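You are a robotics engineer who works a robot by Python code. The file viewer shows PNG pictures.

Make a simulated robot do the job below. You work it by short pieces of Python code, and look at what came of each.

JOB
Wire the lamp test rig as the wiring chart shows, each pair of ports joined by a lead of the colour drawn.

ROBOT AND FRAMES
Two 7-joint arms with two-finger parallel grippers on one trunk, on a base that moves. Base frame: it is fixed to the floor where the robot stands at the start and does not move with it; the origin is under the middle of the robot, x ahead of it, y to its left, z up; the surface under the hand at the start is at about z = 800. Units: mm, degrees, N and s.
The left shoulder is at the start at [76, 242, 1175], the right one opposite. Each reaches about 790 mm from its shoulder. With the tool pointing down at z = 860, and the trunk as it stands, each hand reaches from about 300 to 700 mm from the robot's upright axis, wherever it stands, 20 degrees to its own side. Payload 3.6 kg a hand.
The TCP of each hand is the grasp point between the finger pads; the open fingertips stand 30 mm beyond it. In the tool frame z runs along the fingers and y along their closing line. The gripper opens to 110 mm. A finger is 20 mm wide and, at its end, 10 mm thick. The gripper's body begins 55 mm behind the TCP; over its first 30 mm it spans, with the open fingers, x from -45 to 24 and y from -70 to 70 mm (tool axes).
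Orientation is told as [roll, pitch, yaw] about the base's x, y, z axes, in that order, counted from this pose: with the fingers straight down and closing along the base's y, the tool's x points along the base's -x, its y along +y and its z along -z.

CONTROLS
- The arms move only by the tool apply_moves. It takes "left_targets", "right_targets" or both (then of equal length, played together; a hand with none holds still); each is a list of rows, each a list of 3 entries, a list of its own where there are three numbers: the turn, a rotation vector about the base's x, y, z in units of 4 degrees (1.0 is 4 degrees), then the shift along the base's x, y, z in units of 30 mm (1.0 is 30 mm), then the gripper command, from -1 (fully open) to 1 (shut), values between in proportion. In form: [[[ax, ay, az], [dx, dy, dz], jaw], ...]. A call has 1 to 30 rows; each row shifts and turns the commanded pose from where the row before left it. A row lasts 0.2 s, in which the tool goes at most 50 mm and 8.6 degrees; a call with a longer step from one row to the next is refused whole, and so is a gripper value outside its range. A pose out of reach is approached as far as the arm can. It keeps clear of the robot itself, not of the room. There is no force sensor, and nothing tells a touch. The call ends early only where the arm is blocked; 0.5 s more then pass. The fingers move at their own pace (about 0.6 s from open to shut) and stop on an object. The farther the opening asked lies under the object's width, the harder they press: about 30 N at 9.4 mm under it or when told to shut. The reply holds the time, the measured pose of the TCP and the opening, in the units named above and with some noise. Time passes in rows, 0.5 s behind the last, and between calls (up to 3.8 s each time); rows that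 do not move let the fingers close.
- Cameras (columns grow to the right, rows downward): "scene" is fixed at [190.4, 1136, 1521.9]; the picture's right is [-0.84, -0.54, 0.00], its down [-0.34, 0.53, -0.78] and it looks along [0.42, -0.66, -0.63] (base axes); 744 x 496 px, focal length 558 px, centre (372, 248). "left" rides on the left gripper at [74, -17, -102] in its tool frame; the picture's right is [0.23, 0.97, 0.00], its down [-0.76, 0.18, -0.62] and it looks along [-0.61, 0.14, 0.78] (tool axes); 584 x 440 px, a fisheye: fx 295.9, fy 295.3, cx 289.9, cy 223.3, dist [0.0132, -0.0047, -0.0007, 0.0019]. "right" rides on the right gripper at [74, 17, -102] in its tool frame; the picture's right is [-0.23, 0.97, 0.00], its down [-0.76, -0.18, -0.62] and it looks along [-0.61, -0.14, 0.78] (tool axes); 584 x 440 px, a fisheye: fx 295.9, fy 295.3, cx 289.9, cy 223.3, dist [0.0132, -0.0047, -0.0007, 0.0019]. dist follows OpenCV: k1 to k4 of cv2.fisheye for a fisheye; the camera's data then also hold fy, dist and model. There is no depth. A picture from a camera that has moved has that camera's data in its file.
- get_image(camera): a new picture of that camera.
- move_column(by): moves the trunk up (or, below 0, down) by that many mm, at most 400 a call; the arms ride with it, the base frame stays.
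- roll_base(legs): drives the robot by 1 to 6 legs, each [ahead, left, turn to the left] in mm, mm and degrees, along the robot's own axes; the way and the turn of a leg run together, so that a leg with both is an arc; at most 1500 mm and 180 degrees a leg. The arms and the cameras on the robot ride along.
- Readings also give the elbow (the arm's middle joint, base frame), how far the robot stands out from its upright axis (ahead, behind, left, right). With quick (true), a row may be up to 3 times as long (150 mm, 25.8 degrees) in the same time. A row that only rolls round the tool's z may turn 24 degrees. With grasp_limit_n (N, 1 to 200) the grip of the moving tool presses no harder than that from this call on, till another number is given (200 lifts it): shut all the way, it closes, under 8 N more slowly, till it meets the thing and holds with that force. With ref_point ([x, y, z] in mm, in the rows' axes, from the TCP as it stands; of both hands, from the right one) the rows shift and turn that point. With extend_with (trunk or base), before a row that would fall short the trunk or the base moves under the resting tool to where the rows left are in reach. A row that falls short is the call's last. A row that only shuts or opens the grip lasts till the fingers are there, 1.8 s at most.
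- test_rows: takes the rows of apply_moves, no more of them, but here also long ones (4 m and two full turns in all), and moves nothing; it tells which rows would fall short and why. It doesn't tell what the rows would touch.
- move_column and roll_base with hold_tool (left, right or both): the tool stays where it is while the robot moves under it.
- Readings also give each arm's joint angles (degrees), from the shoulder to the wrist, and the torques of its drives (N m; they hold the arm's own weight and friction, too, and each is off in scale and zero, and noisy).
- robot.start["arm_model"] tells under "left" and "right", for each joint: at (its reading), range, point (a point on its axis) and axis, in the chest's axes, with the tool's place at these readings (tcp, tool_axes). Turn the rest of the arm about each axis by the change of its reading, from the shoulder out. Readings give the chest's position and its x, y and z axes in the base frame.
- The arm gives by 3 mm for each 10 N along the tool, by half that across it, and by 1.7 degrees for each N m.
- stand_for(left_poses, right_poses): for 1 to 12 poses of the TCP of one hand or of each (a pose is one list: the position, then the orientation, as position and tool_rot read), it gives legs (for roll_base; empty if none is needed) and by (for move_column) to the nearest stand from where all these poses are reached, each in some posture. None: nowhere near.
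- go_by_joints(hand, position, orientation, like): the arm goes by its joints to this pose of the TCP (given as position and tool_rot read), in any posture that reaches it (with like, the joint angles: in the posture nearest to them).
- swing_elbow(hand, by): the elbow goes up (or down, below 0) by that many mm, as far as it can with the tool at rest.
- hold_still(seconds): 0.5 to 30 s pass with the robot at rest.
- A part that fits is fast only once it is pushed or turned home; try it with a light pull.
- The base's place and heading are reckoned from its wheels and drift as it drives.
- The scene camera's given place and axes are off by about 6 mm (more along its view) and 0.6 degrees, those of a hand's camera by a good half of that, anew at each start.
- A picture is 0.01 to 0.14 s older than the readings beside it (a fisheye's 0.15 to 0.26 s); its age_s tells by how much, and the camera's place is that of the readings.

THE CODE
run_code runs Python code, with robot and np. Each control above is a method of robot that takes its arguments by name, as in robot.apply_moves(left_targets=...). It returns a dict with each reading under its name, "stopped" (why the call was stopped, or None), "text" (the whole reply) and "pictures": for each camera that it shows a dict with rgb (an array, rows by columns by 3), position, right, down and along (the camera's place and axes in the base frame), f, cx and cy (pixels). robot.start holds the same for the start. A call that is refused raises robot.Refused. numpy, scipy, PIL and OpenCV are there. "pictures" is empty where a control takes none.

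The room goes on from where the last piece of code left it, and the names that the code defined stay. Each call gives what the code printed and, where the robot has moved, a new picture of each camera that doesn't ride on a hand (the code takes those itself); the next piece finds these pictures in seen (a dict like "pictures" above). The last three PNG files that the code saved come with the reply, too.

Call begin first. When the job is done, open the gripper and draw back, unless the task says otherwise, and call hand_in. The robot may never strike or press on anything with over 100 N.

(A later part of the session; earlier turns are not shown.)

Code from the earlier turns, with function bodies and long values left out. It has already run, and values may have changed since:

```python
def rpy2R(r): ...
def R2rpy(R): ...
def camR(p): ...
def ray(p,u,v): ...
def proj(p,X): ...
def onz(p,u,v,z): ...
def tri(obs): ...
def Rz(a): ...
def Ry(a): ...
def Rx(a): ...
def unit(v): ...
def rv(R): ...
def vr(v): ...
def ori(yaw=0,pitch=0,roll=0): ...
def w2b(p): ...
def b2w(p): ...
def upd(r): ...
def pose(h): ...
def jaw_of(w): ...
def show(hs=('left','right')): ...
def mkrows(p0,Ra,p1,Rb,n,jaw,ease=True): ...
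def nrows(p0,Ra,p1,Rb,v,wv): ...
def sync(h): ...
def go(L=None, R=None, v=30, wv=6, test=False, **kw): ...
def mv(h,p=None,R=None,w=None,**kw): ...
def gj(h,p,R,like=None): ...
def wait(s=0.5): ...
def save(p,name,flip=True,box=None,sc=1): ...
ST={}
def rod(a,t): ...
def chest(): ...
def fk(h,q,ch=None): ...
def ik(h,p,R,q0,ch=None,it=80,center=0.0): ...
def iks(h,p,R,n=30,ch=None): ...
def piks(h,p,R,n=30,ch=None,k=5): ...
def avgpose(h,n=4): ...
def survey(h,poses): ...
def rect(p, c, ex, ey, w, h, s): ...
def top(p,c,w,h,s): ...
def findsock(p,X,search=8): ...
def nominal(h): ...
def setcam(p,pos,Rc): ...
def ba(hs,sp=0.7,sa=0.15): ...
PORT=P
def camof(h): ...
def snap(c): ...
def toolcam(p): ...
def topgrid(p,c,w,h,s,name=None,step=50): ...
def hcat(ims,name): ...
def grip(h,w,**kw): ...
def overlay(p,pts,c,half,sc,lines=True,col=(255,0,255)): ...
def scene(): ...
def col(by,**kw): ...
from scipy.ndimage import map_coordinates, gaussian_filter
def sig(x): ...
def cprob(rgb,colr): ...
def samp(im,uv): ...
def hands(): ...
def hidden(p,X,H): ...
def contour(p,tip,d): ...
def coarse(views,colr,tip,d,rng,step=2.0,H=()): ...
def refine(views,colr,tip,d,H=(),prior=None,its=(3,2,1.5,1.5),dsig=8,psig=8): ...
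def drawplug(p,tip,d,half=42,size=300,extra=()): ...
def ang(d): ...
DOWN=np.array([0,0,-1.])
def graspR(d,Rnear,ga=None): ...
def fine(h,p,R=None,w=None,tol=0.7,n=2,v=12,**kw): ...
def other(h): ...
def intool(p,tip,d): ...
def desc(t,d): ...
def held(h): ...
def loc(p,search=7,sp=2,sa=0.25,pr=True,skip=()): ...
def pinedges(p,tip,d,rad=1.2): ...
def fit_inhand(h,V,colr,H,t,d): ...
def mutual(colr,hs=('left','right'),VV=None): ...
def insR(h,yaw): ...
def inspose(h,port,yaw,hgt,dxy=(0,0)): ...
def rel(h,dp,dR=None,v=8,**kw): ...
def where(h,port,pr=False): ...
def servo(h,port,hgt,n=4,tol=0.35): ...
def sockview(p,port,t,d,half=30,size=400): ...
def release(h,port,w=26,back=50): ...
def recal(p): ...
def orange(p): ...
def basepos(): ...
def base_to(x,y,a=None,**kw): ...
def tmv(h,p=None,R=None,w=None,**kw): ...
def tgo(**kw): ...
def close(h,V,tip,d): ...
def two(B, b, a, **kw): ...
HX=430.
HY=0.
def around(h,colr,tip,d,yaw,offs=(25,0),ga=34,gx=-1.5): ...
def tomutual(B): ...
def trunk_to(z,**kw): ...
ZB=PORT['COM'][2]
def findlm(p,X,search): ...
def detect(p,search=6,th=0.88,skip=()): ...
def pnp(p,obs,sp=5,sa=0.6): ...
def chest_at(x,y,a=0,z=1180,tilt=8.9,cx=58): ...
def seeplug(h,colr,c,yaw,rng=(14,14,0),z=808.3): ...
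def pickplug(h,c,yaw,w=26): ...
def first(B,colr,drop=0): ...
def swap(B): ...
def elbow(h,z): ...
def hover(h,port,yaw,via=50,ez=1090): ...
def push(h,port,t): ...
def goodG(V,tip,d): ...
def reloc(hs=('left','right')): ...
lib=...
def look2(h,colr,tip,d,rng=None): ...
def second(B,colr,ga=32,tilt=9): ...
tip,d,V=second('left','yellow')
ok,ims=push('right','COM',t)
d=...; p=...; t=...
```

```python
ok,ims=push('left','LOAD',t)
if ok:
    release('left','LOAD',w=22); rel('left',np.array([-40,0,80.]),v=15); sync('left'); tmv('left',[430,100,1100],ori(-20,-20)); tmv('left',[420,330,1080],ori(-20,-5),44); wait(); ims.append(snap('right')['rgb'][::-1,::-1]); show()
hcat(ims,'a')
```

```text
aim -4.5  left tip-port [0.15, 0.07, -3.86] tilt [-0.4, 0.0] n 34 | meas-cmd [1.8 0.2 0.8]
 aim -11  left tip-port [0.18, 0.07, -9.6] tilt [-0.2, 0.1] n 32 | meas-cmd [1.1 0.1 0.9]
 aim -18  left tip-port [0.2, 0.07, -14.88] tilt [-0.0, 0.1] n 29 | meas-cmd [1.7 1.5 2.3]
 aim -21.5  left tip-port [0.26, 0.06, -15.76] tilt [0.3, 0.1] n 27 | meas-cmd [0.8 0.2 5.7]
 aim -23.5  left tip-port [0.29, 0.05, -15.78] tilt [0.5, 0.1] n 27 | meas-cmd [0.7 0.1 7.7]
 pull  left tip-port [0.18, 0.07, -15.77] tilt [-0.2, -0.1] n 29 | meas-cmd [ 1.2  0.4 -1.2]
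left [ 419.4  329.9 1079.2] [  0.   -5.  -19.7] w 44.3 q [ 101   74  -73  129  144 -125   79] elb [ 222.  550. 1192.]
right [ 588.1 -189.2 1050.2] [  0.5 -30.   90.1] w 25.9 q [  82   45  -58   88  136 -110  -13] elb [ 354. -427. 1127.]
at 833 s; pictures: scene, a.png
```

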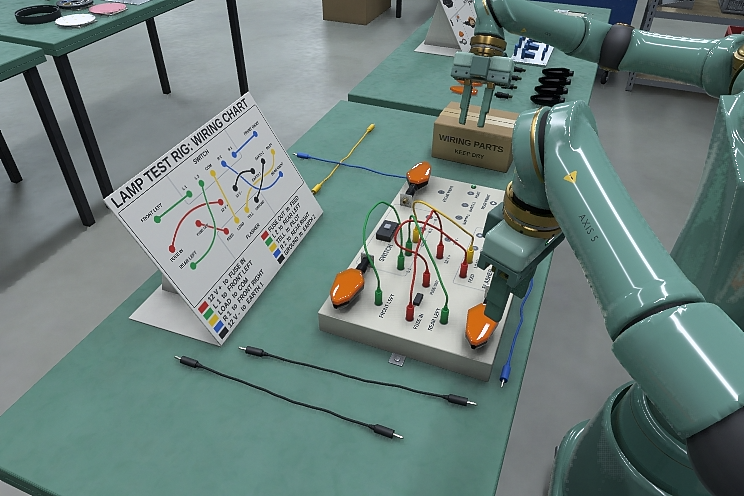

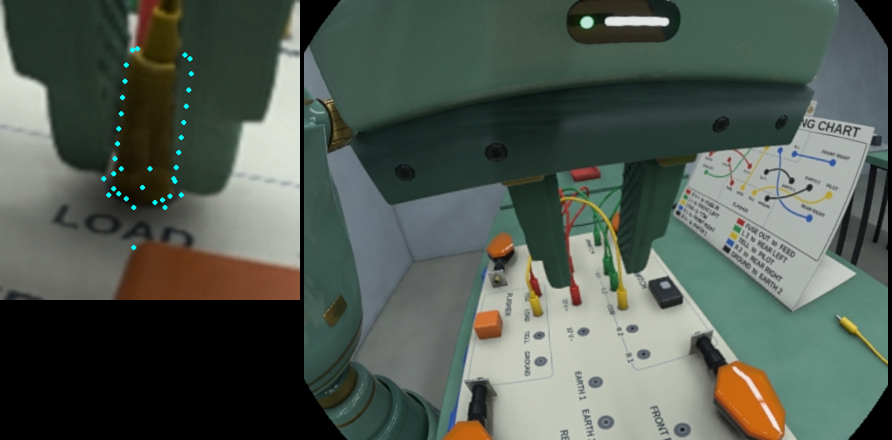

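```python
def ipose(port,yaw,hgt,a=32):
    R=ori(yaw,-a); X=PORT[port] if isinstance(port,str) else np.r_[port,ZB]; return X+[0,0,hgt]-R@[16.5,0,51.5],R
CH={1180:(8.9,58),1280:(4.5,33),1330:(3,23)}
for yaw in (-150,-165,-180):
  for b_ in [(150,-100,0),(150,-150,-20),(150,-50,-20)]:
    for z in (1180,1280):
        ch=chest_at(*b_,z,*CH[z]); out=[]
        for hg in (-16,200):
            q,e,m,PP=ik('left',*ipose('R2',yaw,hg),[80,30,-80,60,130,-100,-100],ch=ch,center=1); out.append('%s e%.0f m%.0f elb%s'%(q.round().astype(int),e,m,PP[3].round().astype(int)))
        print(yaw,b_,z,*out)
```

```text
-150 (150, -100, 0) 1180 [  75   15  -73   64  137 -119  -62] e0 m27 elb[ 513  199 1061] [ 102   18  -79   68  164 -133  -42] e53 m0 elb[ 532  212 1200]
-150 (150, -100, 0) 1280 [  62   -2  -53   29  109 -119  -86] e0 m21 elb[ 474  112 1126] [  86   15  -77   61  155 -129  -54] e0 m9 elb[ 509  195 1238]
-150 (150, -150, -20) 1180 [  66   58  -69   95  138 -106  -64] e0 m26 elb[ 546  230 1083] [ 113   61  -94   98  164 -121  -47] e64 m0 elb[ 555  237 1218]
-150 (150, -150, -20) 1280 [  47   44  -57   75  125 -107  -75] e0 m39 elb[ 516  190 1114] [  85   58  -81   94  155 -115  -55] e0 m9 elb[ 544  232 1253]
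-150 (150, -50, -20) 1180 [  68   42  -69   89  134 -106  -55] e0 m30 elb[ 577  256 1060] [ 102   46  -80   93  164 -119  -37] e9 m0 elb[ 599  262 1197]
-150 (150, -50, -20) 1280 [  52   30  -58   68  120 -108  -68] e0 m44 elb[ 533  214 1098] [  82   42  -75   87  151 -114  -46] e0 m13 elb[ 578  256 1233]
-165 (150, -100, 0) 1180 [  79   10  -78   56  142 -127  -73] e0 m22 elb[ 522  168 1075] [ 108   12  -89   60  164 -142  -54] e149 m0 elb[ 534  181 1229]
-165 (150, -100, 0) 1280 [  69  -14  -32    4   80 -118 -110] e17 m2 elb[ 484   55 1174] [  90    8  -84   52  163 -137  -65] e0 m1 elb[ 514  161 1256]
-165 (150, -150, -20) 1180 [  74   54  -79   91  142 -112  -73] e0 m22 elb[ 566  207 1095] [ 123   55 -108   94  164 -125  -61] e119 m0 elb[ 565  212 1252]
-165 (150, -150, -20) 1280 [  54   41  -66   70  128 -113  -84] e0 m36 elb[ 534  166 1124] [  92   53  -90   89  161 -121  -66] e0 m3 elb[ 559  207 1271]
-165 (150, -50, -20) 1180 [  74   38  -77   83  140 -113  -65] e0 m24 elb[ 592  229 1074] [ 109   40  -90   86  164 -125  -50] e79 m0 elb[ 604  236 1223]
-165 (150, -50, -20) 1280 [  57   26  -64   61  124 -115  -78] e0 m40 elb[ 545  184 1110] [  88   38  -83   81  158 -121  -58] e0 m6 elb[ 587  228 1252]
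-180 (150, -100, 0) 1180 [  82    4  -83   49  146 -133  -84] e0 m18 elb[ 527  137 1087] [ 120    4 -109   52  164 -148  -71] e293 m0 elb[ 523  137 1280]
-180 (150, -100, 0) 1280 [  59  -10  -29   28   81 -138 -103] e44 m13 elb[ 466   73 1124] [  91    2  -87   44  164 -148  -73] e41 m0 elb[ 515  127 1264]
-180 (150, -150, -20) 1180 [  80   49  -87   88  145 -117  -83] e0 m19 elb[ 582  184 1107] [ 131   47 -121   90  164 -127  -77] e161 m0 elb[ 569  181 1289]
-180 (150, -150, -20) 1280 [  59   38  -73   67  130 -118  -94] e0 m34 elb[ 547  144 1133] [  98   48  -99   86  164 -126  -77] e3 m0 elb[ 571  183 1289]
-180 (150, -50, -20) 1180 [  80   33  -84   78  144 -119  -75] e0 m20 elb[ 602  201 1089] [ 117   34 -103   81  164 -130  -64] e145 m0 elb[ 604  206 1257]
-180 (150, -50, -20) 1280 [  61   21  -70   54  127 -121  -89] e0 m37 elb[ 553  155 1120] [  93   32  -91   76  163 -127  -69] e0 m1 elb[ 593  200 1271]
at 833 s; pictures: none, as the robot has not moved
```

```python
lib=r'''
def seecable(h,colr,c,yaw,z=804):
    p=snap(h); f=Rz(yaw)@[1,0,0]; l=Rz(yaw)@[0,1,0]; pb=cprob(p['rgb'],colr); t=np.arange(-12,12.1,.25); S=[];T=[]
    for s in np.arange(-12,13,4.):
        w=samp(pb,proj(p,np.r_[c[:2],z]+s*f+t[:,None]*l)); w=np.clip(w-.3,0,None)
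        if w.sum()>2: S.append(s); T.append((w*t).sum()/w.sum())
    k,b=np.polyfit(S,T,1); c=np.r_[c[:2],z]+b*l; yw=yaw+np.degrees(np.arctan(k)); print(' cable',c,round(yw,1),np.round(T,1))
    return c,yw,overlay(p,[[c+s*f] for s in (-10,0,10)],proj(p,c),60,3,lines=False,col=(255,0,0))
def pickcable(h,c,yaw,w=16):
    fine(h,np.r_[c[:2],850],ori(yaw,0),w,v=10); fine(h,np.r_[c[:2],835],v=5,n=1); fine(h,np.r_[c[:2],831.3],v=2,n=1); print(' at',pose(h)[0])
    grip(h,0); print(' width',ST[h+'_width']); assert 2<ST[h+'_width']<5
    sync(h); rel(h,np.array([0,0,30.]),v=6); print(' width',ST[h+'_width'])
'''
open('lib23.py','w').write(lib); exec(lib)
tmv('left',[420,330,1130],ori(-50,-10)); tmv('right',[600,-240,1050],ori(20,-5))
base_to(150,-60); reloc()
tmv('right',[765,-284,1000],ori(0,0),50); tmv('right',[768,-283,890],v=20); wait(); show(['right'])
c,yw,im=seecable('right','blue',np.array([768,-282.]),0); hcat([im,snap('right')['rgb'][::-1,::-1]],'a')
```

```text
base (array([154.4, -54. ]), np.float64(0.648426645712016))
 loc left 28 rms 0.04 dtcp [-3.1  0.4 -0.9] [-0.01, 0.06, -0.08]
 loc right 18 rms 0.03 dtcp [-2.1  0.1 -0.6] [-0.11, 0.03, -0.14]
 frame moved [-2.6  0.2  0. ] -0.11
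right [ 767.4 -284.3  891.2] [-0.  -0.1  0.2] w 49.7 q [  86   28  -86   60  112 -100   63] elb [ 508. -414. 1119.]
 cable [ 768.  -282.6  804. ] 3.1 [-1.2 -1.  -0.8 -0.6 -0.5 -0.2  0.2]
at 844 s; pictures: scene, a.png
```

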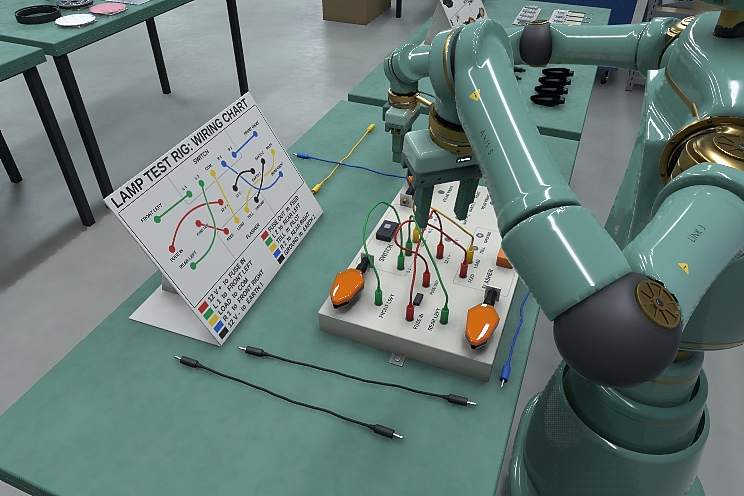

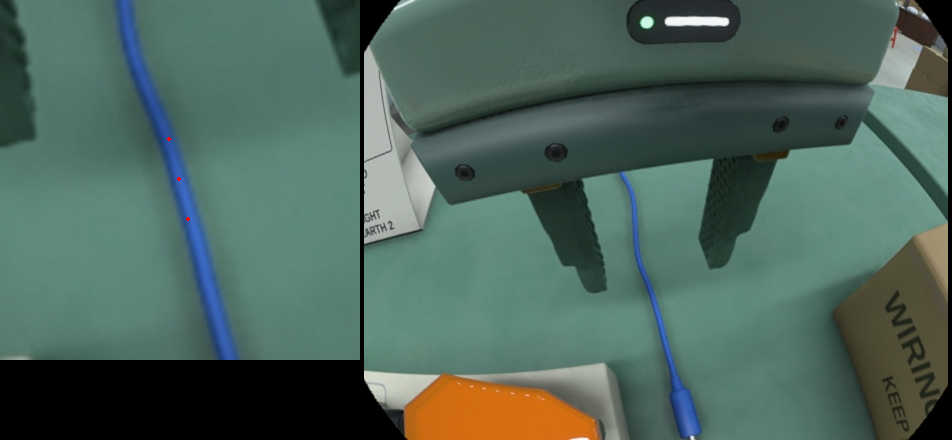

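```python
pickcable('right',c,yw)
tmv('right',[770,-290,980],ori(0,0),v=12); tmv('right',[750,-300,1110],v=15); print(ST['right_width'])
col(290); show(['right']); assert pose('right')[0][2]>1380
tmv('right',[640,-220,1400],ori(50,0),v=20); base_to(10,0); tmv('right',[450,-160,1380],ori(90,0),v=20); reloc()
def first(B,colr,drop=0,off=0):
    A=other(B); s=1 if B=='left' else -1
    two(B,(85,1125,-34),(-85+off,1430-drop,0)); mv(B,w=44); wait(3)
    tip,d,info,V=look2(B,colr,np.array([HX,HY-s*10,1073.]),DOWN,(26,36,30)); ims=[drawplug(p,tip,d) for p in V]
    if info['sc']>0.6:
        tip,d,V=around(B,colr,tip,d,-90*s,ga=33); ims+=[drawplug(p,tip,d) for p in V]
    else: ims+=[p['rgb'][::-1,::-1] for p in V]
    hcat(ims,'a'); return tip,d,V
tip,d,V=first('left','blue',drop=60,off=15)
```

```text
at [ 769.5 -283.   832. ]
 width 3.2
 width 3.2
3.2
chest [ 154.4  -56.  1471.2] tilt 0.6 [-586.0, 177.0]
right [ 748.8 -300.3 1400. ] [-0.  -0.3  0.2] w 3.2 q [  99   19  -80   39  133 -131   68] elb [ 475. -369. 1520.]
base (array([ 6.3, -4.2]), np.float64(0.3414569516990351))
 loc left 12 rms 0.06 dtcp [-1.8 -0.9 -0.6] [0.11, 0.14, 0.08]
 loc right 31 rms 0.04 dtcp [ 0.8 -0.6 -0. ] [-0.07, 0.03, -0.02]
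 plug [ 437.2  -17.5 1068.1] [0.1, -6.8] {'n': [26, 20], 'rms': 0.79, 'b': [0.12, -0.11], 'sc': 0.92}
 plug [ 436.6  -20.9 1068.5] [0.5, -14.9] {'n': [25, 17], 'rms': 0.61, 'b': [0.23, 0.03], 'sc': 0.92}
 plug [ 435.   -21.  1067.4] [-1.3, -15.4] {'n': [22, 20], 'rms': 0.72, 'b': [0.0, -0.14], 'sc': 0.88}
 in tool tip [16.3 -1.6 54.7] ang 32.4 side -1.8 G [-1.9 -0.6 26. ]
 plug [ 433.7  -19.9 1068.3] [-3.0, -15.2] {'n': [18, 20], 'rms': 0.61, 'b': [0.63, -0.1], 'sc': 0.88}
 in tool tip [17.8 -1.7 49.2] ang 34.9 side -1.6 G [-1.6 -0.7 21.3]
at 890 s; pictures: scene, a.png
```

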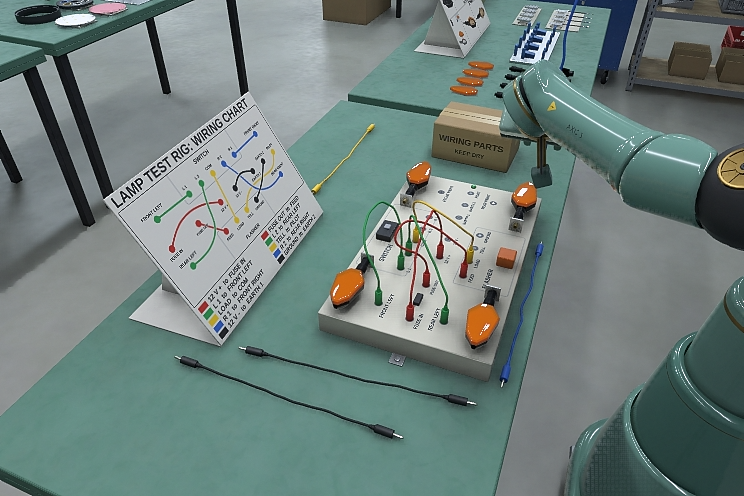

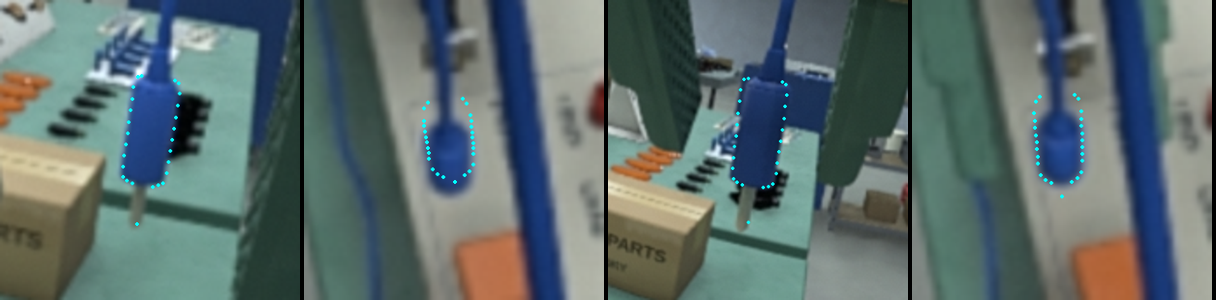

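```python
lib=r'''
def tiltsearch(V,colr,tip,d0,H,tys=(-12,-8,-4,0,4,8,12)):
    PBs=[cprob(p['rgb'],colr) for p in V]; g=np.arange(-3,3.1,1.); gy=np.arange(-8,8.1,1.)
    T=np.stack(np.meshgrid(g,gy,g,indexing='ij'),-1).reshape(-1,3); cen=tip-30*d0; best=[]
    for ty in tys:
        d=unit(d0+[0,np.radians(ty),0]); sc=np.zeros(len(T))
        for p,pb in zip(V,PBs):
            P,N,_=contour(p,cen+30*d,d); w=np.r_[np.ones(16)/16*.5,np.ones(6)/6*.25,np.ones(4)/4*.25]*~hidden(p,P,H)
            for m in (0.8,1.8): sc+=((samp(pb,proj(p,(P-m*N)[None]+T[:,None]))-samp(pb,proj(p,(P+m*N)[None]+T[:,None])))*w).sum(1)
        i=sc.argmax(); best.append((sc[i]/2/len(V)-0.0002*ty**2,cen+T[i]+30*d,d))
    print('  tilt scores',[round(b[0],2) for b in best]); return max(best,key=lambda b:b[0])
def look2(h,colr,tip,d,rng=None):
    V=[snap(h),snap(other(h))]; H=hands(); sc=1
    if rng is not None:
        tip,sc=coarse(V,colr,tip,d,rng)
        if max(rng)>20: _,tip,d=tiltsearch(V,colr,tip,d,H)
    tip,d,info=refine(V,colr,tip,d,H,prior=lambda a,b:[(b[1]-d[1])*57.3/0.7],its=(2,1.5,1.5)); info['sc']=round(float(sc),2); print(' plug',tip,ang(d),info)
    return tip,d,info,V
'''
open('lib24.py','w').write(lib); exec(lib)
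tmv('left',[435,25,1122],ori(-90,-36)); wait(2)
tip,d,info,V=look2('left','blue',np.array([436,-12,1068.]),DOWN,(10,22,10)); ims=[drawplug(p,tip,d) for p in V]
tip,d,V=around('left','blue',tip,d,-90,ga=32,offs=(0,)); hcat(ims+[drawplug(p,tip,d) for p in V],'a'); show(['left'])
```

```text
tilt scores [np.float64(0.55), np.float64(0.59), np.float64(0.62), np.float64(0.67), np.float64(0.7), np.float64(0.7), np.float64(0.67)]
 plug [ 437.3  -14.7 1067.8] [0.6, 2.8] {'n': [26, 26], 'rms': 0.55, 'b': [0.07, -0.05], 'sc': 0.95}
 plug [ 435.2  -17.6 1068.5] [-0.5, -2.2] {'n': [26, 26], 'rms': 0.35, 'b': [-0.24, -0.24], 'sc': 0.96}
 in tool tip [14.9 -1.2 51.7] ang 26.6 side -1.0 G [-0.3 -0.6 21.3]
left [ 435.8   -4.1 1120.5] [  0.5 -28.7 -90.5] w 36.0 q [ 55  21 -74  88  93 -76 -10] elb [ 276.  329. 1303.]
at 897 s; pictures: scene, a.png
```

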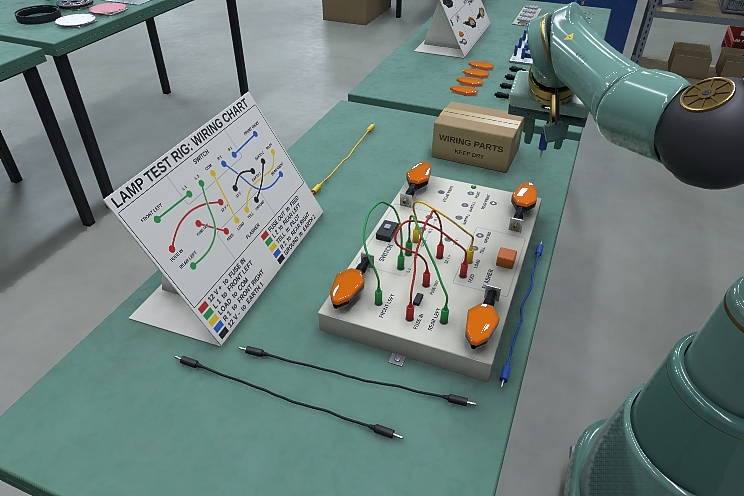

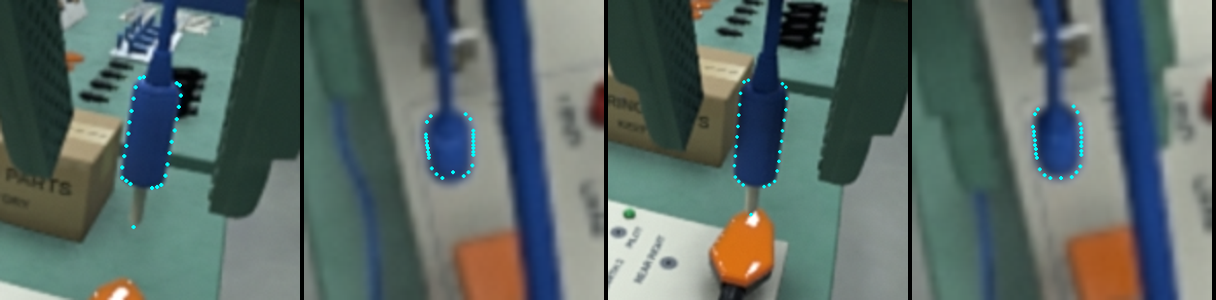

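```python
lib=r'''
def swap(B,f=1.):
    A=other(B); a=np.array([(50,1130,-30,-90,1260,-15),(80,1230,-15,-90,1230,-40),(80,1340,0,-55,1225,-70)],float); b=np.array([(50,1160,-28,-135,1350,-20),(80,1265,-15,-150,1245,-45),(90,1380,0,-35,1140,-70)],float)
    for r in a+(b-a)*f: two(B,r[:3],r[3:])
    grip(A,44); wait(1)
    if f<1: two(B,(90,1380,0),(-110,r[4]-20,-55))
'''
open('lib25.py','w').write(lib); exec(lib)
close('left',V,tip,unit([0,0.01,-1])); swap('left',0.37); tip,d,V=second('left','blue',tilt=2)
if goodG(V,tip,d):
    close('right',V,tip,d); tomutual('left'); VV=mutual('blue')
```

```text
closed left 10.9
  tilt scores [np.float64(0.63), np.float64(0.66), np.float64(0.68), np.float64(0.7), np.float64(0.7), np.float64(0.68), np.float64(0.64)]
 plug [ 429.2   30.9 1074. ] [-1.2, 12.8] {'n': [26, 26], 'rms': 0.32, 'b': [-0.04, -0.25], 'sc': 0.96}
 plug [ 430.3   31.5 1073.4] [-0.8, 16.2] {'n': [26, 26], 'rms': 0.37, 'b': [-0.09, -0.24], 'sc': 0.97}
 plug [ 429.    33.2 1074.7] [-0.8, 16.7] {'n': [26, 26], 'rms': 0.42, 'b': [0.04, -0.4], 'sc': 0.94}
 in tool tip [16.   2.  49.1] ang 31.8 side -0.1 G [-1.9  2.1 20.2]
 closed right 11.3
 loc left 35 rms 0.03 dtcp [-0.4 -1.  -0.3] [0.03, -0.04, 0.05]
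 loc right 36 rms 0.04 dtcp [-0.8 -1.   0.5] [0.1, 0.11, 0.06]
left {'n': [8, 13], 'rms': 0.54, 'b': [0.08, -0.06], 'pin': [4, 5]} tip [15.2 -0.1 53.5] ang 28.2 side -0.2
right {'n': [9, 11], 'rms': 0.29, 'b': [-0.2, -0.18], 'pin': [4, 5]} tip [17.   0.3 49.9] ang 34.2 side -0.3
at 923 s; pictures: scene, b.png, a.png
```

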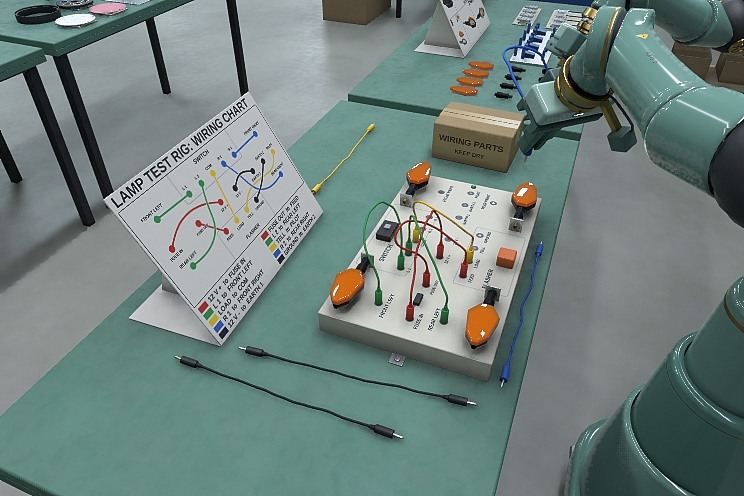

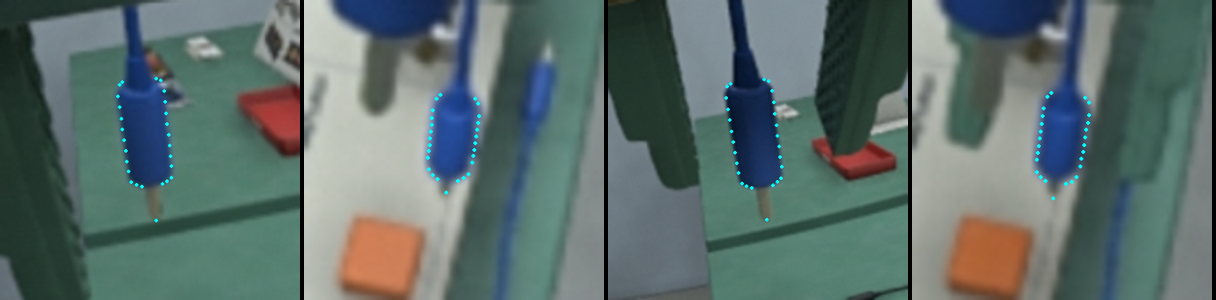

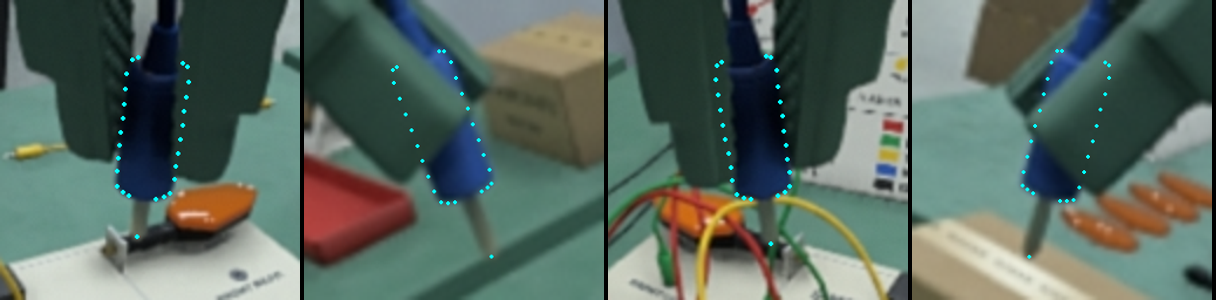

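```python
trunk_to(1180,hold_tool='both'); base_to(55,-140); reloc()
tgo(L=inspose('left',(625,-92),-5,210),R=inspose('right',(630,-280),70,220),v=20)
elbow('left',1200)
tgo(L=inspose('left',(628,-90),-5,60),R=inspose('right',(630,-290),70,110),v=15)
p,t,d=hover('left','R1',-5,via=0,ez=1130); show()
hcat([sockview(p,'R1',t,d),p['rgb'][::-1,::-1]],'a')
```

```text
chest [  63.    -1.7 1181.6] tilt 8.8 [-293.0, 470.0]
base (array([  58.9, -134.3]), np.float64(0.8414569516990351))
 loc left 22 rms 0.02 dtcp [-0.9 -0.2 -0.5] [0.01, -0.14, -0.05]
 loc right 35 rms 0.03 dtcp [-0.7 -0.1 -0.2] [-0.01, 0.14, -0.0]
  left tip-port [-0.17, -1.16, 12.56] tilt [0.3, -0.3] n 17 | meas-cmd [-1.  -2.1 -1.3]
  left tip-port [-0.61, 0.71, 4.3] tilt [0.3, -0.3] n 17 | meas-cmd [-0.9 -0.9 -1.6]
  left tip-port [0.34, -0.28, 3.7] tilt [0.3, -0.3] n 17 | meas-cmd [-1.  -0.7 -1.9]
  left tip-port [-0.05, -0.7, 4.06] tilt [0.3, -0.3] n 17 | meas-cmd [-1.4 -1.2 -1.4]
  left tip-port [0.13, 0.15, 4.44] tilt [0.2, -0.3] n 17 | meas-cmd [-1.7  0.1 -1.8]
left [621.4 -86.  903.3] [ -0.1 -28.4  -5.2] w 10.9 q [ 82  20 -87  93  75 -92  98] elb [ 419.  186. 1090.]
right [ 625.2 -301.7 1006. ] [  0.3 -34.1  69.7] w 11.2 q [  54   18  -14   93  109 -136   15] elb [ 364. -468.  992.]
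at 943 s; pictures: scene, a.png
```

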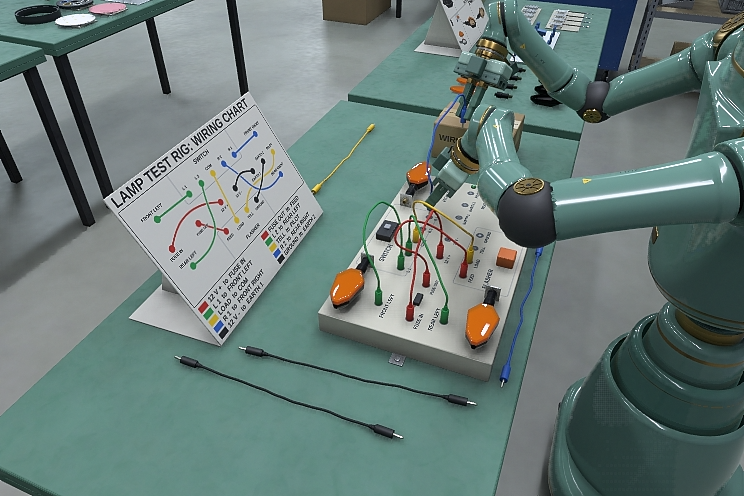

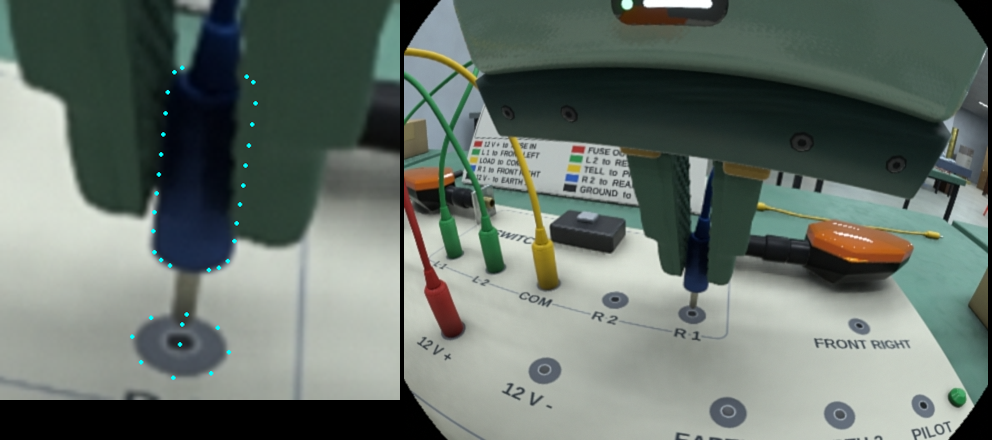

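```python
ok,ims=push('left','R1',t)
if ok:
    release('left','R1',w=24); rel('left',np.array([-50,0,90.]),v=15); sync('left'); tmv('left',[480,-60,1110],ori(-15,-25)); tmv('left',[430,150,1130],ori(-40,-15),44)
    elbow('right',1130)
    p,t,d=hover('right','FRONT RIGHT',70,via=70); ims.append(sockview(p,'FRONT RIGHT',t,d)); show(); ims.append(p['rgb'][::-1,::-1])
hcat(ims,'a')
```

```text
aim -4.5  left tip-port [0.06, 0.01, -4.11] tilt [0.2, -0.3] n 16 | meas-cmd [-0.6 -1.9 -0. ]
 aim -11  left tip-port [0.08, 0.01, -9.21] tilt [0.3, -0.3] n 16 | meas-cmd [-0.8 -1.2  1. ]
 aim -18  left tip-port [0.13, 0.0, -13.93] tilt [0.6, -0.2] n 15 | meas-cmd [-1.4 -1.6  3.1]
 aim -21.5  left tip-port [0.18, -0.01, -15.71] tilt [0.6, -0.4] n 16 | meas-cmd [-1.6 -2.2  4.2]
 aim -23.5  left tip-port [0.2, -0.01, -15.73] tilt [0.8, -0.4] n 16 | meas-cmd [-1.8 -2.1  6.1]
 pull  left tip-port [0.13, -0.0, -15.73] tilt [0.2, -0.4] n 15 | meas-cmd [-1.2 -2.  -2.8]
off left [-2.  -2.1 -3.4] [-0.3 -0.1  0.2]
  right tip-port [0.85, 0.5, 14.67] tilt [0.1, 0.4] n 26 | meas-cmd [1.3 0.3 0.9]
  right tip-port [0.53, 0.13, 3.32] tilt [0.1, 0.4] n 25 | meas-cmd [ 1.   0.5 -0.1]
  right tip-port [-0.58, 0.41, 4.02] tilt [0.1, 0.4] n 25 | meas-cmd [1.2 0.2 0.7]
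  right tip-port [-0.56, 0.4, 3.96] tilt [0.1, 0.4] n 25 | meas-cmd [0.6 0.7 0.7]
  right tip-port [0.29, -0.52, 3.42] tilt [0.1, 0.4] n 26 | meas-cmd [1.4 0.3 0.4]
left [ 428.3  147.9 1126.8] [ -0.2 -15.2 -39.7] w 43.7 q [ 103   74  -65  131  146 -119   60] elb [ 236.  395. 1201.]
right [ 635.7 -204.9  900.6] [  0.4 -34.6  69.8] w 11.2 q [ 76  31 -77  84 102 -65  -5] elb [ 397. -516. 1074.]
at 970 s; pictures: scene, a.png
```

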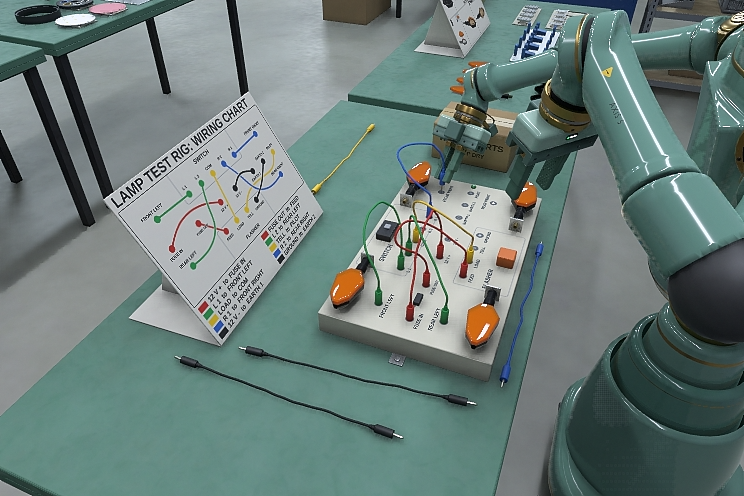

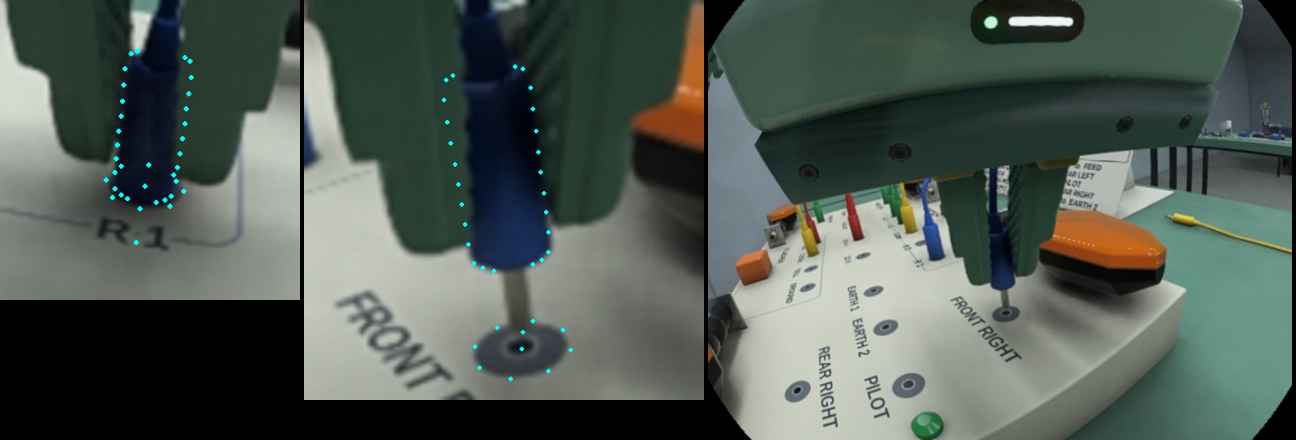

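```python
ok,ims=push('right','FRONT RIGHT',t)
if ok:
    release('right','FRONT RIGHT',w=22); rel('right',np.array([-20,-60,80.]),v=15); sync('right'); tmv('right',[520,-350,1100],ori(60,-20),44)
    base_to(10,0); reloc(('right',))
    tmv('left',[520,380,1080],ori(0,0),40); tmv('left',[545,398,890],v=25); wait(); show()
    c,yw,im,sc=seeplug('left','black',(545,398),0); ims.append(im)
hcat(ims,'a')
```

```text
aim -4.5  right tip-port [0.44, 0.65, -3.63] tilt [0.0, 0.7] n 24 | meas-cmd [-0.8  0.3  1.7]
 aim -11  right tip-port [0.34, 0.87, -8.54] tilt [0.2, 0.9] n 22 | meas-cmd [0.  0.1 0.3]
 aim -18  right tip-port [0.34, 0.94, -12.07] tilt [0.2, 0.9] n 22 | meas-cmd [0.8 0.5 5.9]
 aim -21.5  right tip-port [0.35, 1.09, -16.65] tilt [0.0, 0.8] n 20 | meas-cmd [0.9 0.7 3.5]
 aim -23.5  right tip-port [0.36, 1.11, -16.69] tilt [0.2, 0.8] n 20 | meas-cmd [0.7 0.6 5.5]
 pull  right tip-port [0.29, 1.08, -16.74] tilt [-0.1, 0.3] n 21 | meas-cmd [ 1.   1.1 -2.5]
base (array([ 5.7, -1.5]), np.float64(0.5414569516990344))
 loc right 34 rms 0.04 dtcp [ 0.  -1.1  0.4] [0.08, 0.09, 0.02]
left [546.4 398.7 890.9] [-0.1  0.1 -0.3] w 39.8 q [  77   55  -75   79  111 -103   54] elb [ 268.  480. 1111.]
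right [ 471.9 -219.5 1100.5] [  0.1 -20.2  59.8] w 43.9 q [ 105   60  -78  116  132 -101   30] elb [ 265. -497. 1204.]
 plug centre [548.4 397.1 808.3] yaw -0.4 {'n': [19], 'rms': 0.3, 'b': [-0.35]} 0.73
at 993 s; pictures: scene, a.png
```

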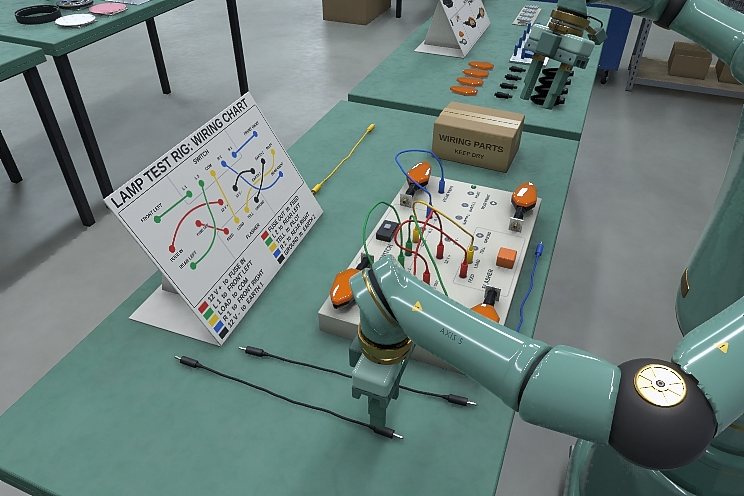

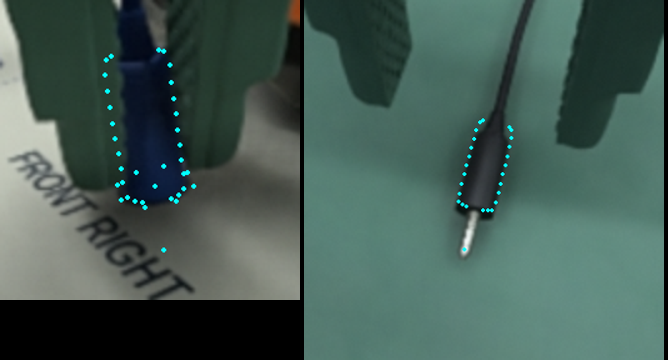

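```python
p=snap('left')
for x in (536,545,556): print([samp(p['rgb'].astype(float),proj(p,np.array([[x,y,808.3]])))[0].round().astype(int).tolist() for y in np.arange(389,406,2.)])
_cprob=cprob
def cprob(rgb,colr):
    if colr!='black': return _cprob(rgb,colr)
    a=gaussian_filter(rgb.astype(np.float32),(0.5,0.5,0)); R,G,B=a[...,0],a[...,1],a[...,2]
    return sig((88-G)/7)*sig((8+0.08*R-(G-R))/2.5)*sig((9+0.1*R-(R-G))/2.5)*sig((22-(B-G))/3)
c,yw,im,sc=seeplug('left','black',(545,398),0); hcat([im,(cprob(p['rgb'],'black')[::-1,::-1,None]*np.ones(3)*255).astype(np.uint8)],'a')
```

```text
[[67, 98, 90], [43, 59, 55], [43, 48, 51], [57, 61, 65], [68, 73, 77], [56, 59, 63], [32, 36, 40], [32, 43, 43], [70, 96, 88]]
[[52, 78, 70], [39, 54, 50], [38, 43, 45], [51, 56, 59], [58, 62, 66], [44, 48, 51], [28, 32, 34], [30, 41, 40], [50, 73, 66]]
[[57, 85, 78], [43, 59, 56], [34, 39, 40], [46, 51, 53], [48, 52, 54], [38, 42, 45], [25, 29, 32], [35, 45, 44], [58, 83, 76]]
 plug centre [544.9 397.2 808.2] yaw -0.0 {'n': [26], 'rms': 0.41, 'b': [-0.15]} 0.89
at 993 s; pictures: a.png
```

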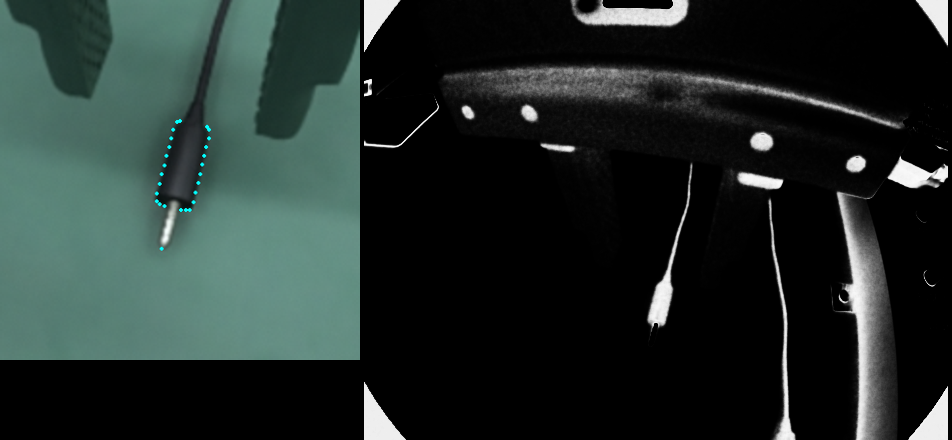

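```python
pickplug('left',c,yw)
tmv('left',[580,400,1000],ori(0,0),v=15); tmv('left',[600,400,1110],v=15); tmv('left',[560,400,1130],v=15)
col(290); show(); assert pose('left')[0][2]>1380
tmv('left',[440,330,1430],ori(-40,0),v=20); tmv('left',[430,120,1430],ori(-90,0),v=20)
tip,d,V=first('right','black')
```

```text
at [544.5 397.4 835. ]
 width 10.7
chest [  11.9   -3.8 1472.1] tilt 0.5 [-585.0, 178.0]
left [ 559.7  400.6 1418.4] [0.1 0.1 0. ] w 10.7 q [ 103   39  -86   49  139 -134   59] elb [ 281.  414. 1532.]
right [ 473.  -218.  1390.1] [  0.1 -20.2  59.8] w 43.9 q [  93   53  -76  104  131 -103   25] elb [ 247. -477. 1487.]
  tilt scores [np.float64(0.48), np.float64(0.51), np.float64(0.56), np.float64(0.57), np.float64(0.56), np.float64(0.52), np.float64(0.48)]
 plug [ 428.1   13.  1070.8] [-0.6, 0.0] {'n': [24, 26], 'rms': 0.25, 'b': [-0.16, -0.15], 'sc': 0.86}
 plug [ 427.4   13.6 1069.2] [-0.8, 0.1] {'n': [26, 24], 'rms': 0.39, 'b': [0.11, -0.14], 'sc': 0.89}
 plug [ 428.9   12.3 1069.8] [-0.6, 0.9] {'n': [26, 26], 'rms': 0.28, 'b': [0.02, -0.25], 'sc': 0.89}
 in tool tip [17.5 -2.6 48.3] ang 32.0 side -0.2 G [-0.5 -2.4 19.5]
 plug [ 428.2   13.7 1069.2] [-0.7, 1.1] {'n': [26, 24], 'rms': 0.39, 'b': [0.11, -0.27], 'sc': 0.9}
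 in tool tip [16.3  0.9 49.6] ang 33.0 side 0.5 G [-2.2  0.6 21.1]
at 1028 s; pictures: scene, a.png
```

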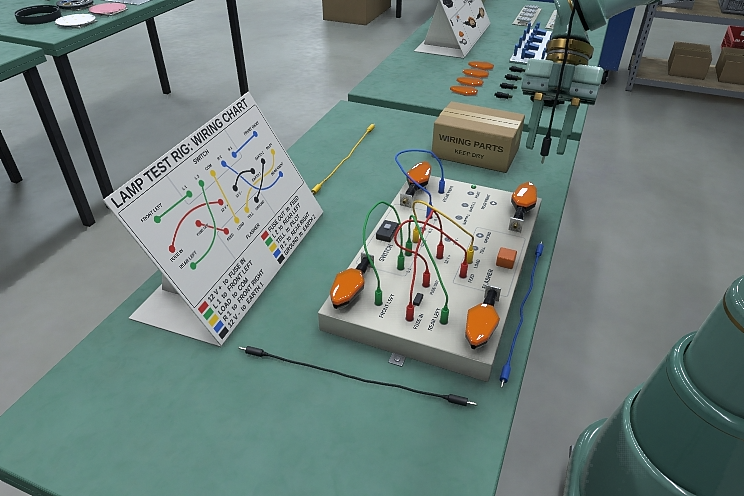

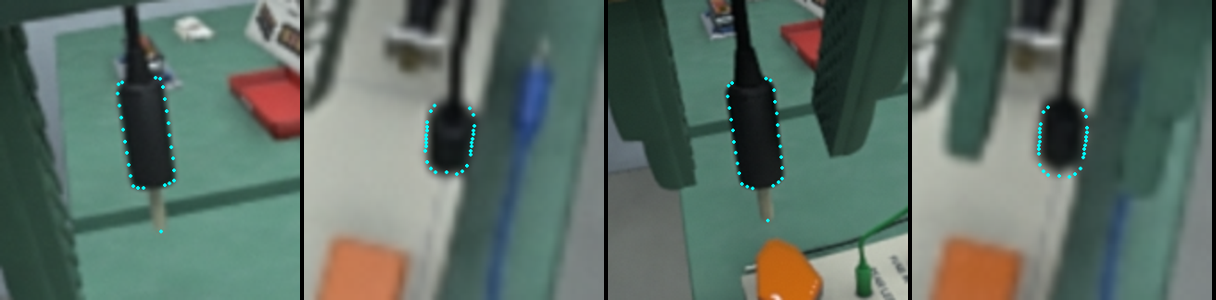

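```python
close('right',V,tip,d); swap('right'); tip,d,V=second('right','black')
```

```text
closed right 10.9
  tilt scores [np.float64(0.59), np.float64(0.62), np.float64(0.65), np.float64(0.68), np.float64(0.7), np.float64(0.67), np.float64(0.64)]
 plug [ 429.8  -25.9 1075.6] [-0.5, -6.1] {'n': [25, 26], 'rms': 0.41, 'b': [0.21, -0.28], 'sc': 0.89}
 plug [ 430.4  -25.2 1073.4] [-0.2, -7.1] {'n': [23, 26], 'rms': 0.38, 'b': [0.04, -0.25], 'sc': 0.89}
 plug [ 429.1  -29.5 1071.6] [-0.7, -7.1] {'n': [22, 17], 'rms': 0.44, 'b': [0.32, -0.21], 'sc': 0.86}
 in tool tip [15.4 -0.4 54.5] ang 31.9 side -0.5 G [-2.6 -0.1 25.6]
 plug [ 430.7  -24.9 1072.2] [-0.6, -8.4] {'n': [22, 26], 'rms': 0.38, 'b': [0.03, -0.21], 'sc': 0.88}
 in tool tip [18.1  0.1 46.8] ang 32.5 side 0.1 G [-0.2  0.1 18.1]
 plug [ 429.5  -26.9 1073.9] [-0.3, -8.6] {'n': [24, 26], 'rms': 0.56, 'b': [0.09, -0.35], 'sc': 0.88}
 in tool tip [14.9 -0.4 51.3] ang 33.2 side 0.5 G [-3.7 -0.7 22.9]
at 1050 s; pictures: scene, b.png
```

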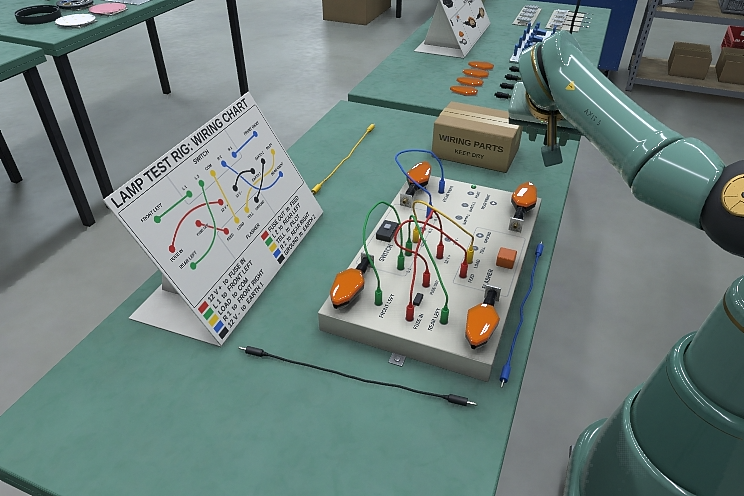

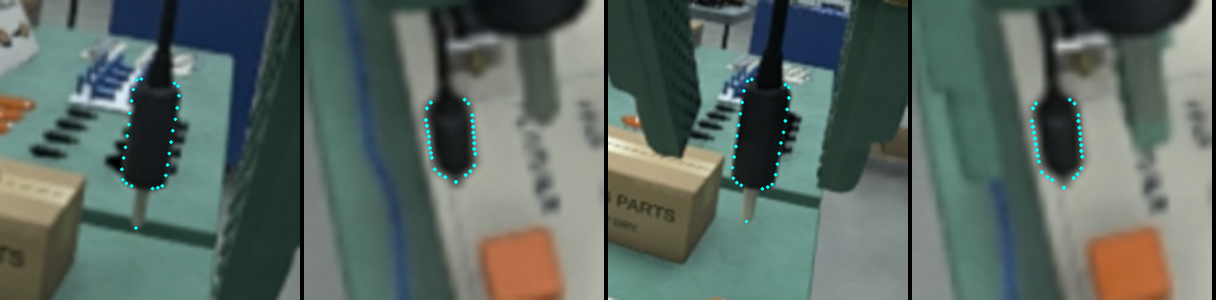

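```python
close('left',V,tip,d); tomutual('right'); VV=mutual('black')
```

```text
closed left 10.9
 loc left 32 rms 0.03 dtcp [ 0.  -1.1 -1.9] [-0.06, 0.05, -0.04]
 loc right 34 rms 0.04 dtcp [ 0.1 -2.2  1.5] [0.03, -0.03, -0.12]
left {'n': [6, 13], 'rms': 0.35, 'b': [0.14, -0.59], 'pin': [4, 5]} tip [15.2  0.1 49.1] ang 33.6 side 0.0
right {'n': [9, 5], 'rms': 0.33, 'b': [-0.02, -0.38], 'pin': [4, 3]} tip [18.   0.5 48.2] ang 35.1 side -0.0
at 1057 s; pictures: scene, a.png
```

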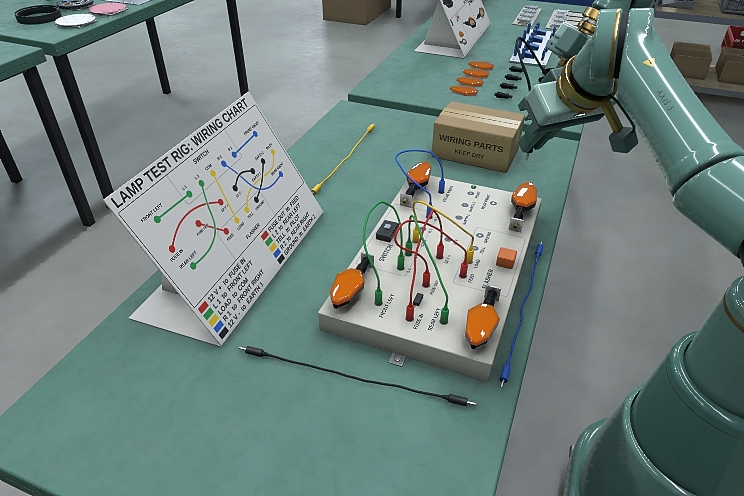

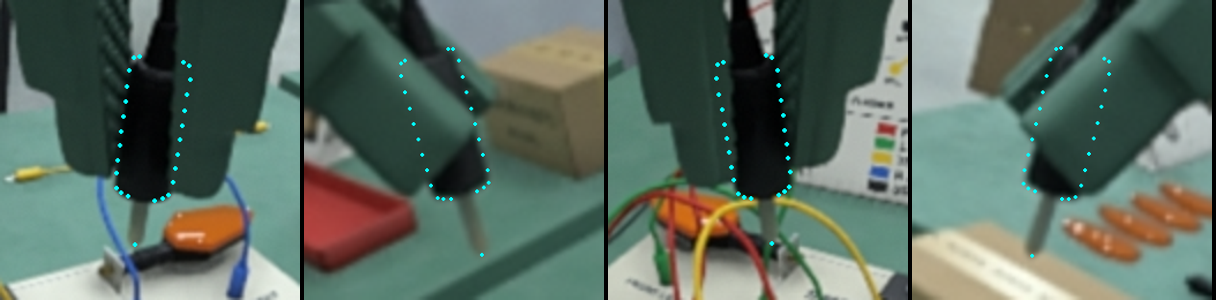

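```python
trunk_to(1180,hold_tool='both'); base_to(20,-150); reloc()
tgo(L=inspose('left',(560,-50),25,220),R=inspose('right',(555,-260),70,220),v=20)
elbow('left',1230)
tgo(L=inspose('left',(566,-40),25,60),R=inspose('right',(555,-250),70,120),v=15)
p,t,d=hover('left','12V-',25,via=0,ez=1130); show()
hcat([sockview(p,'12V-',t,d),p['rgb'][::-1,::-1]],'a')
```

```text
chest [  64.9   -1.9 1178.9] tilt 9.0 [-292.0, 471.0]
base (array([  25. , -151.9]), np.float64(0.44145695169903476))
 loc left 22 rms 0.03 dtcp [-0.  -0.6 -2.2] [0.04, 0.03, -0.28]
 loc right 33 rms 0.04 dtcp [-0.4  0.7 -0.4] [0.02, 0.04, -0.06]
  left tip-port [-0.8, -0.04, 13.8] tilt [-0.1, 0.1] n 21 | meas-cmd [-0.4 -0.5  0.3]
  left tip-port [0.67, -0.13, 4.37] tilt [-0.1, 0.1] n 20 | meas-cmd [-0.3 -0.7  1.2]
  left tip-port [-0.17, 0.33, 3.75] tilt [-0.1, 0.1] n 20 | meas-cmd [ 1.3  0.3 -0.1]
  left tip-port [-0.14, 0.35, 3.79] tilt [-0.1, 0.1] n 20 | meas-cmd [ 1.1  0.6 -0.4]
  left tip-port [0.43, 0.27, 4.24] tilt [-0.1, 0.1] n 20 | meas-cmd [ 1.5  0.9 -0.2]
left [565.  -36.4 898.8] [  0.1 -33.5  24.5] w 10.9 q [  80   24  -88  101   78 -116  140] elb [ 375.  192. 1079.]
right [ 551.2 -264.1 1014.1] [  0.3 -35.1  70. ] w 10.9 q [ 74  41 -58 104 110 -89  12] elb [ 335. -580. 1083.]
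at 1076 s; pictures: scene, a.png
```

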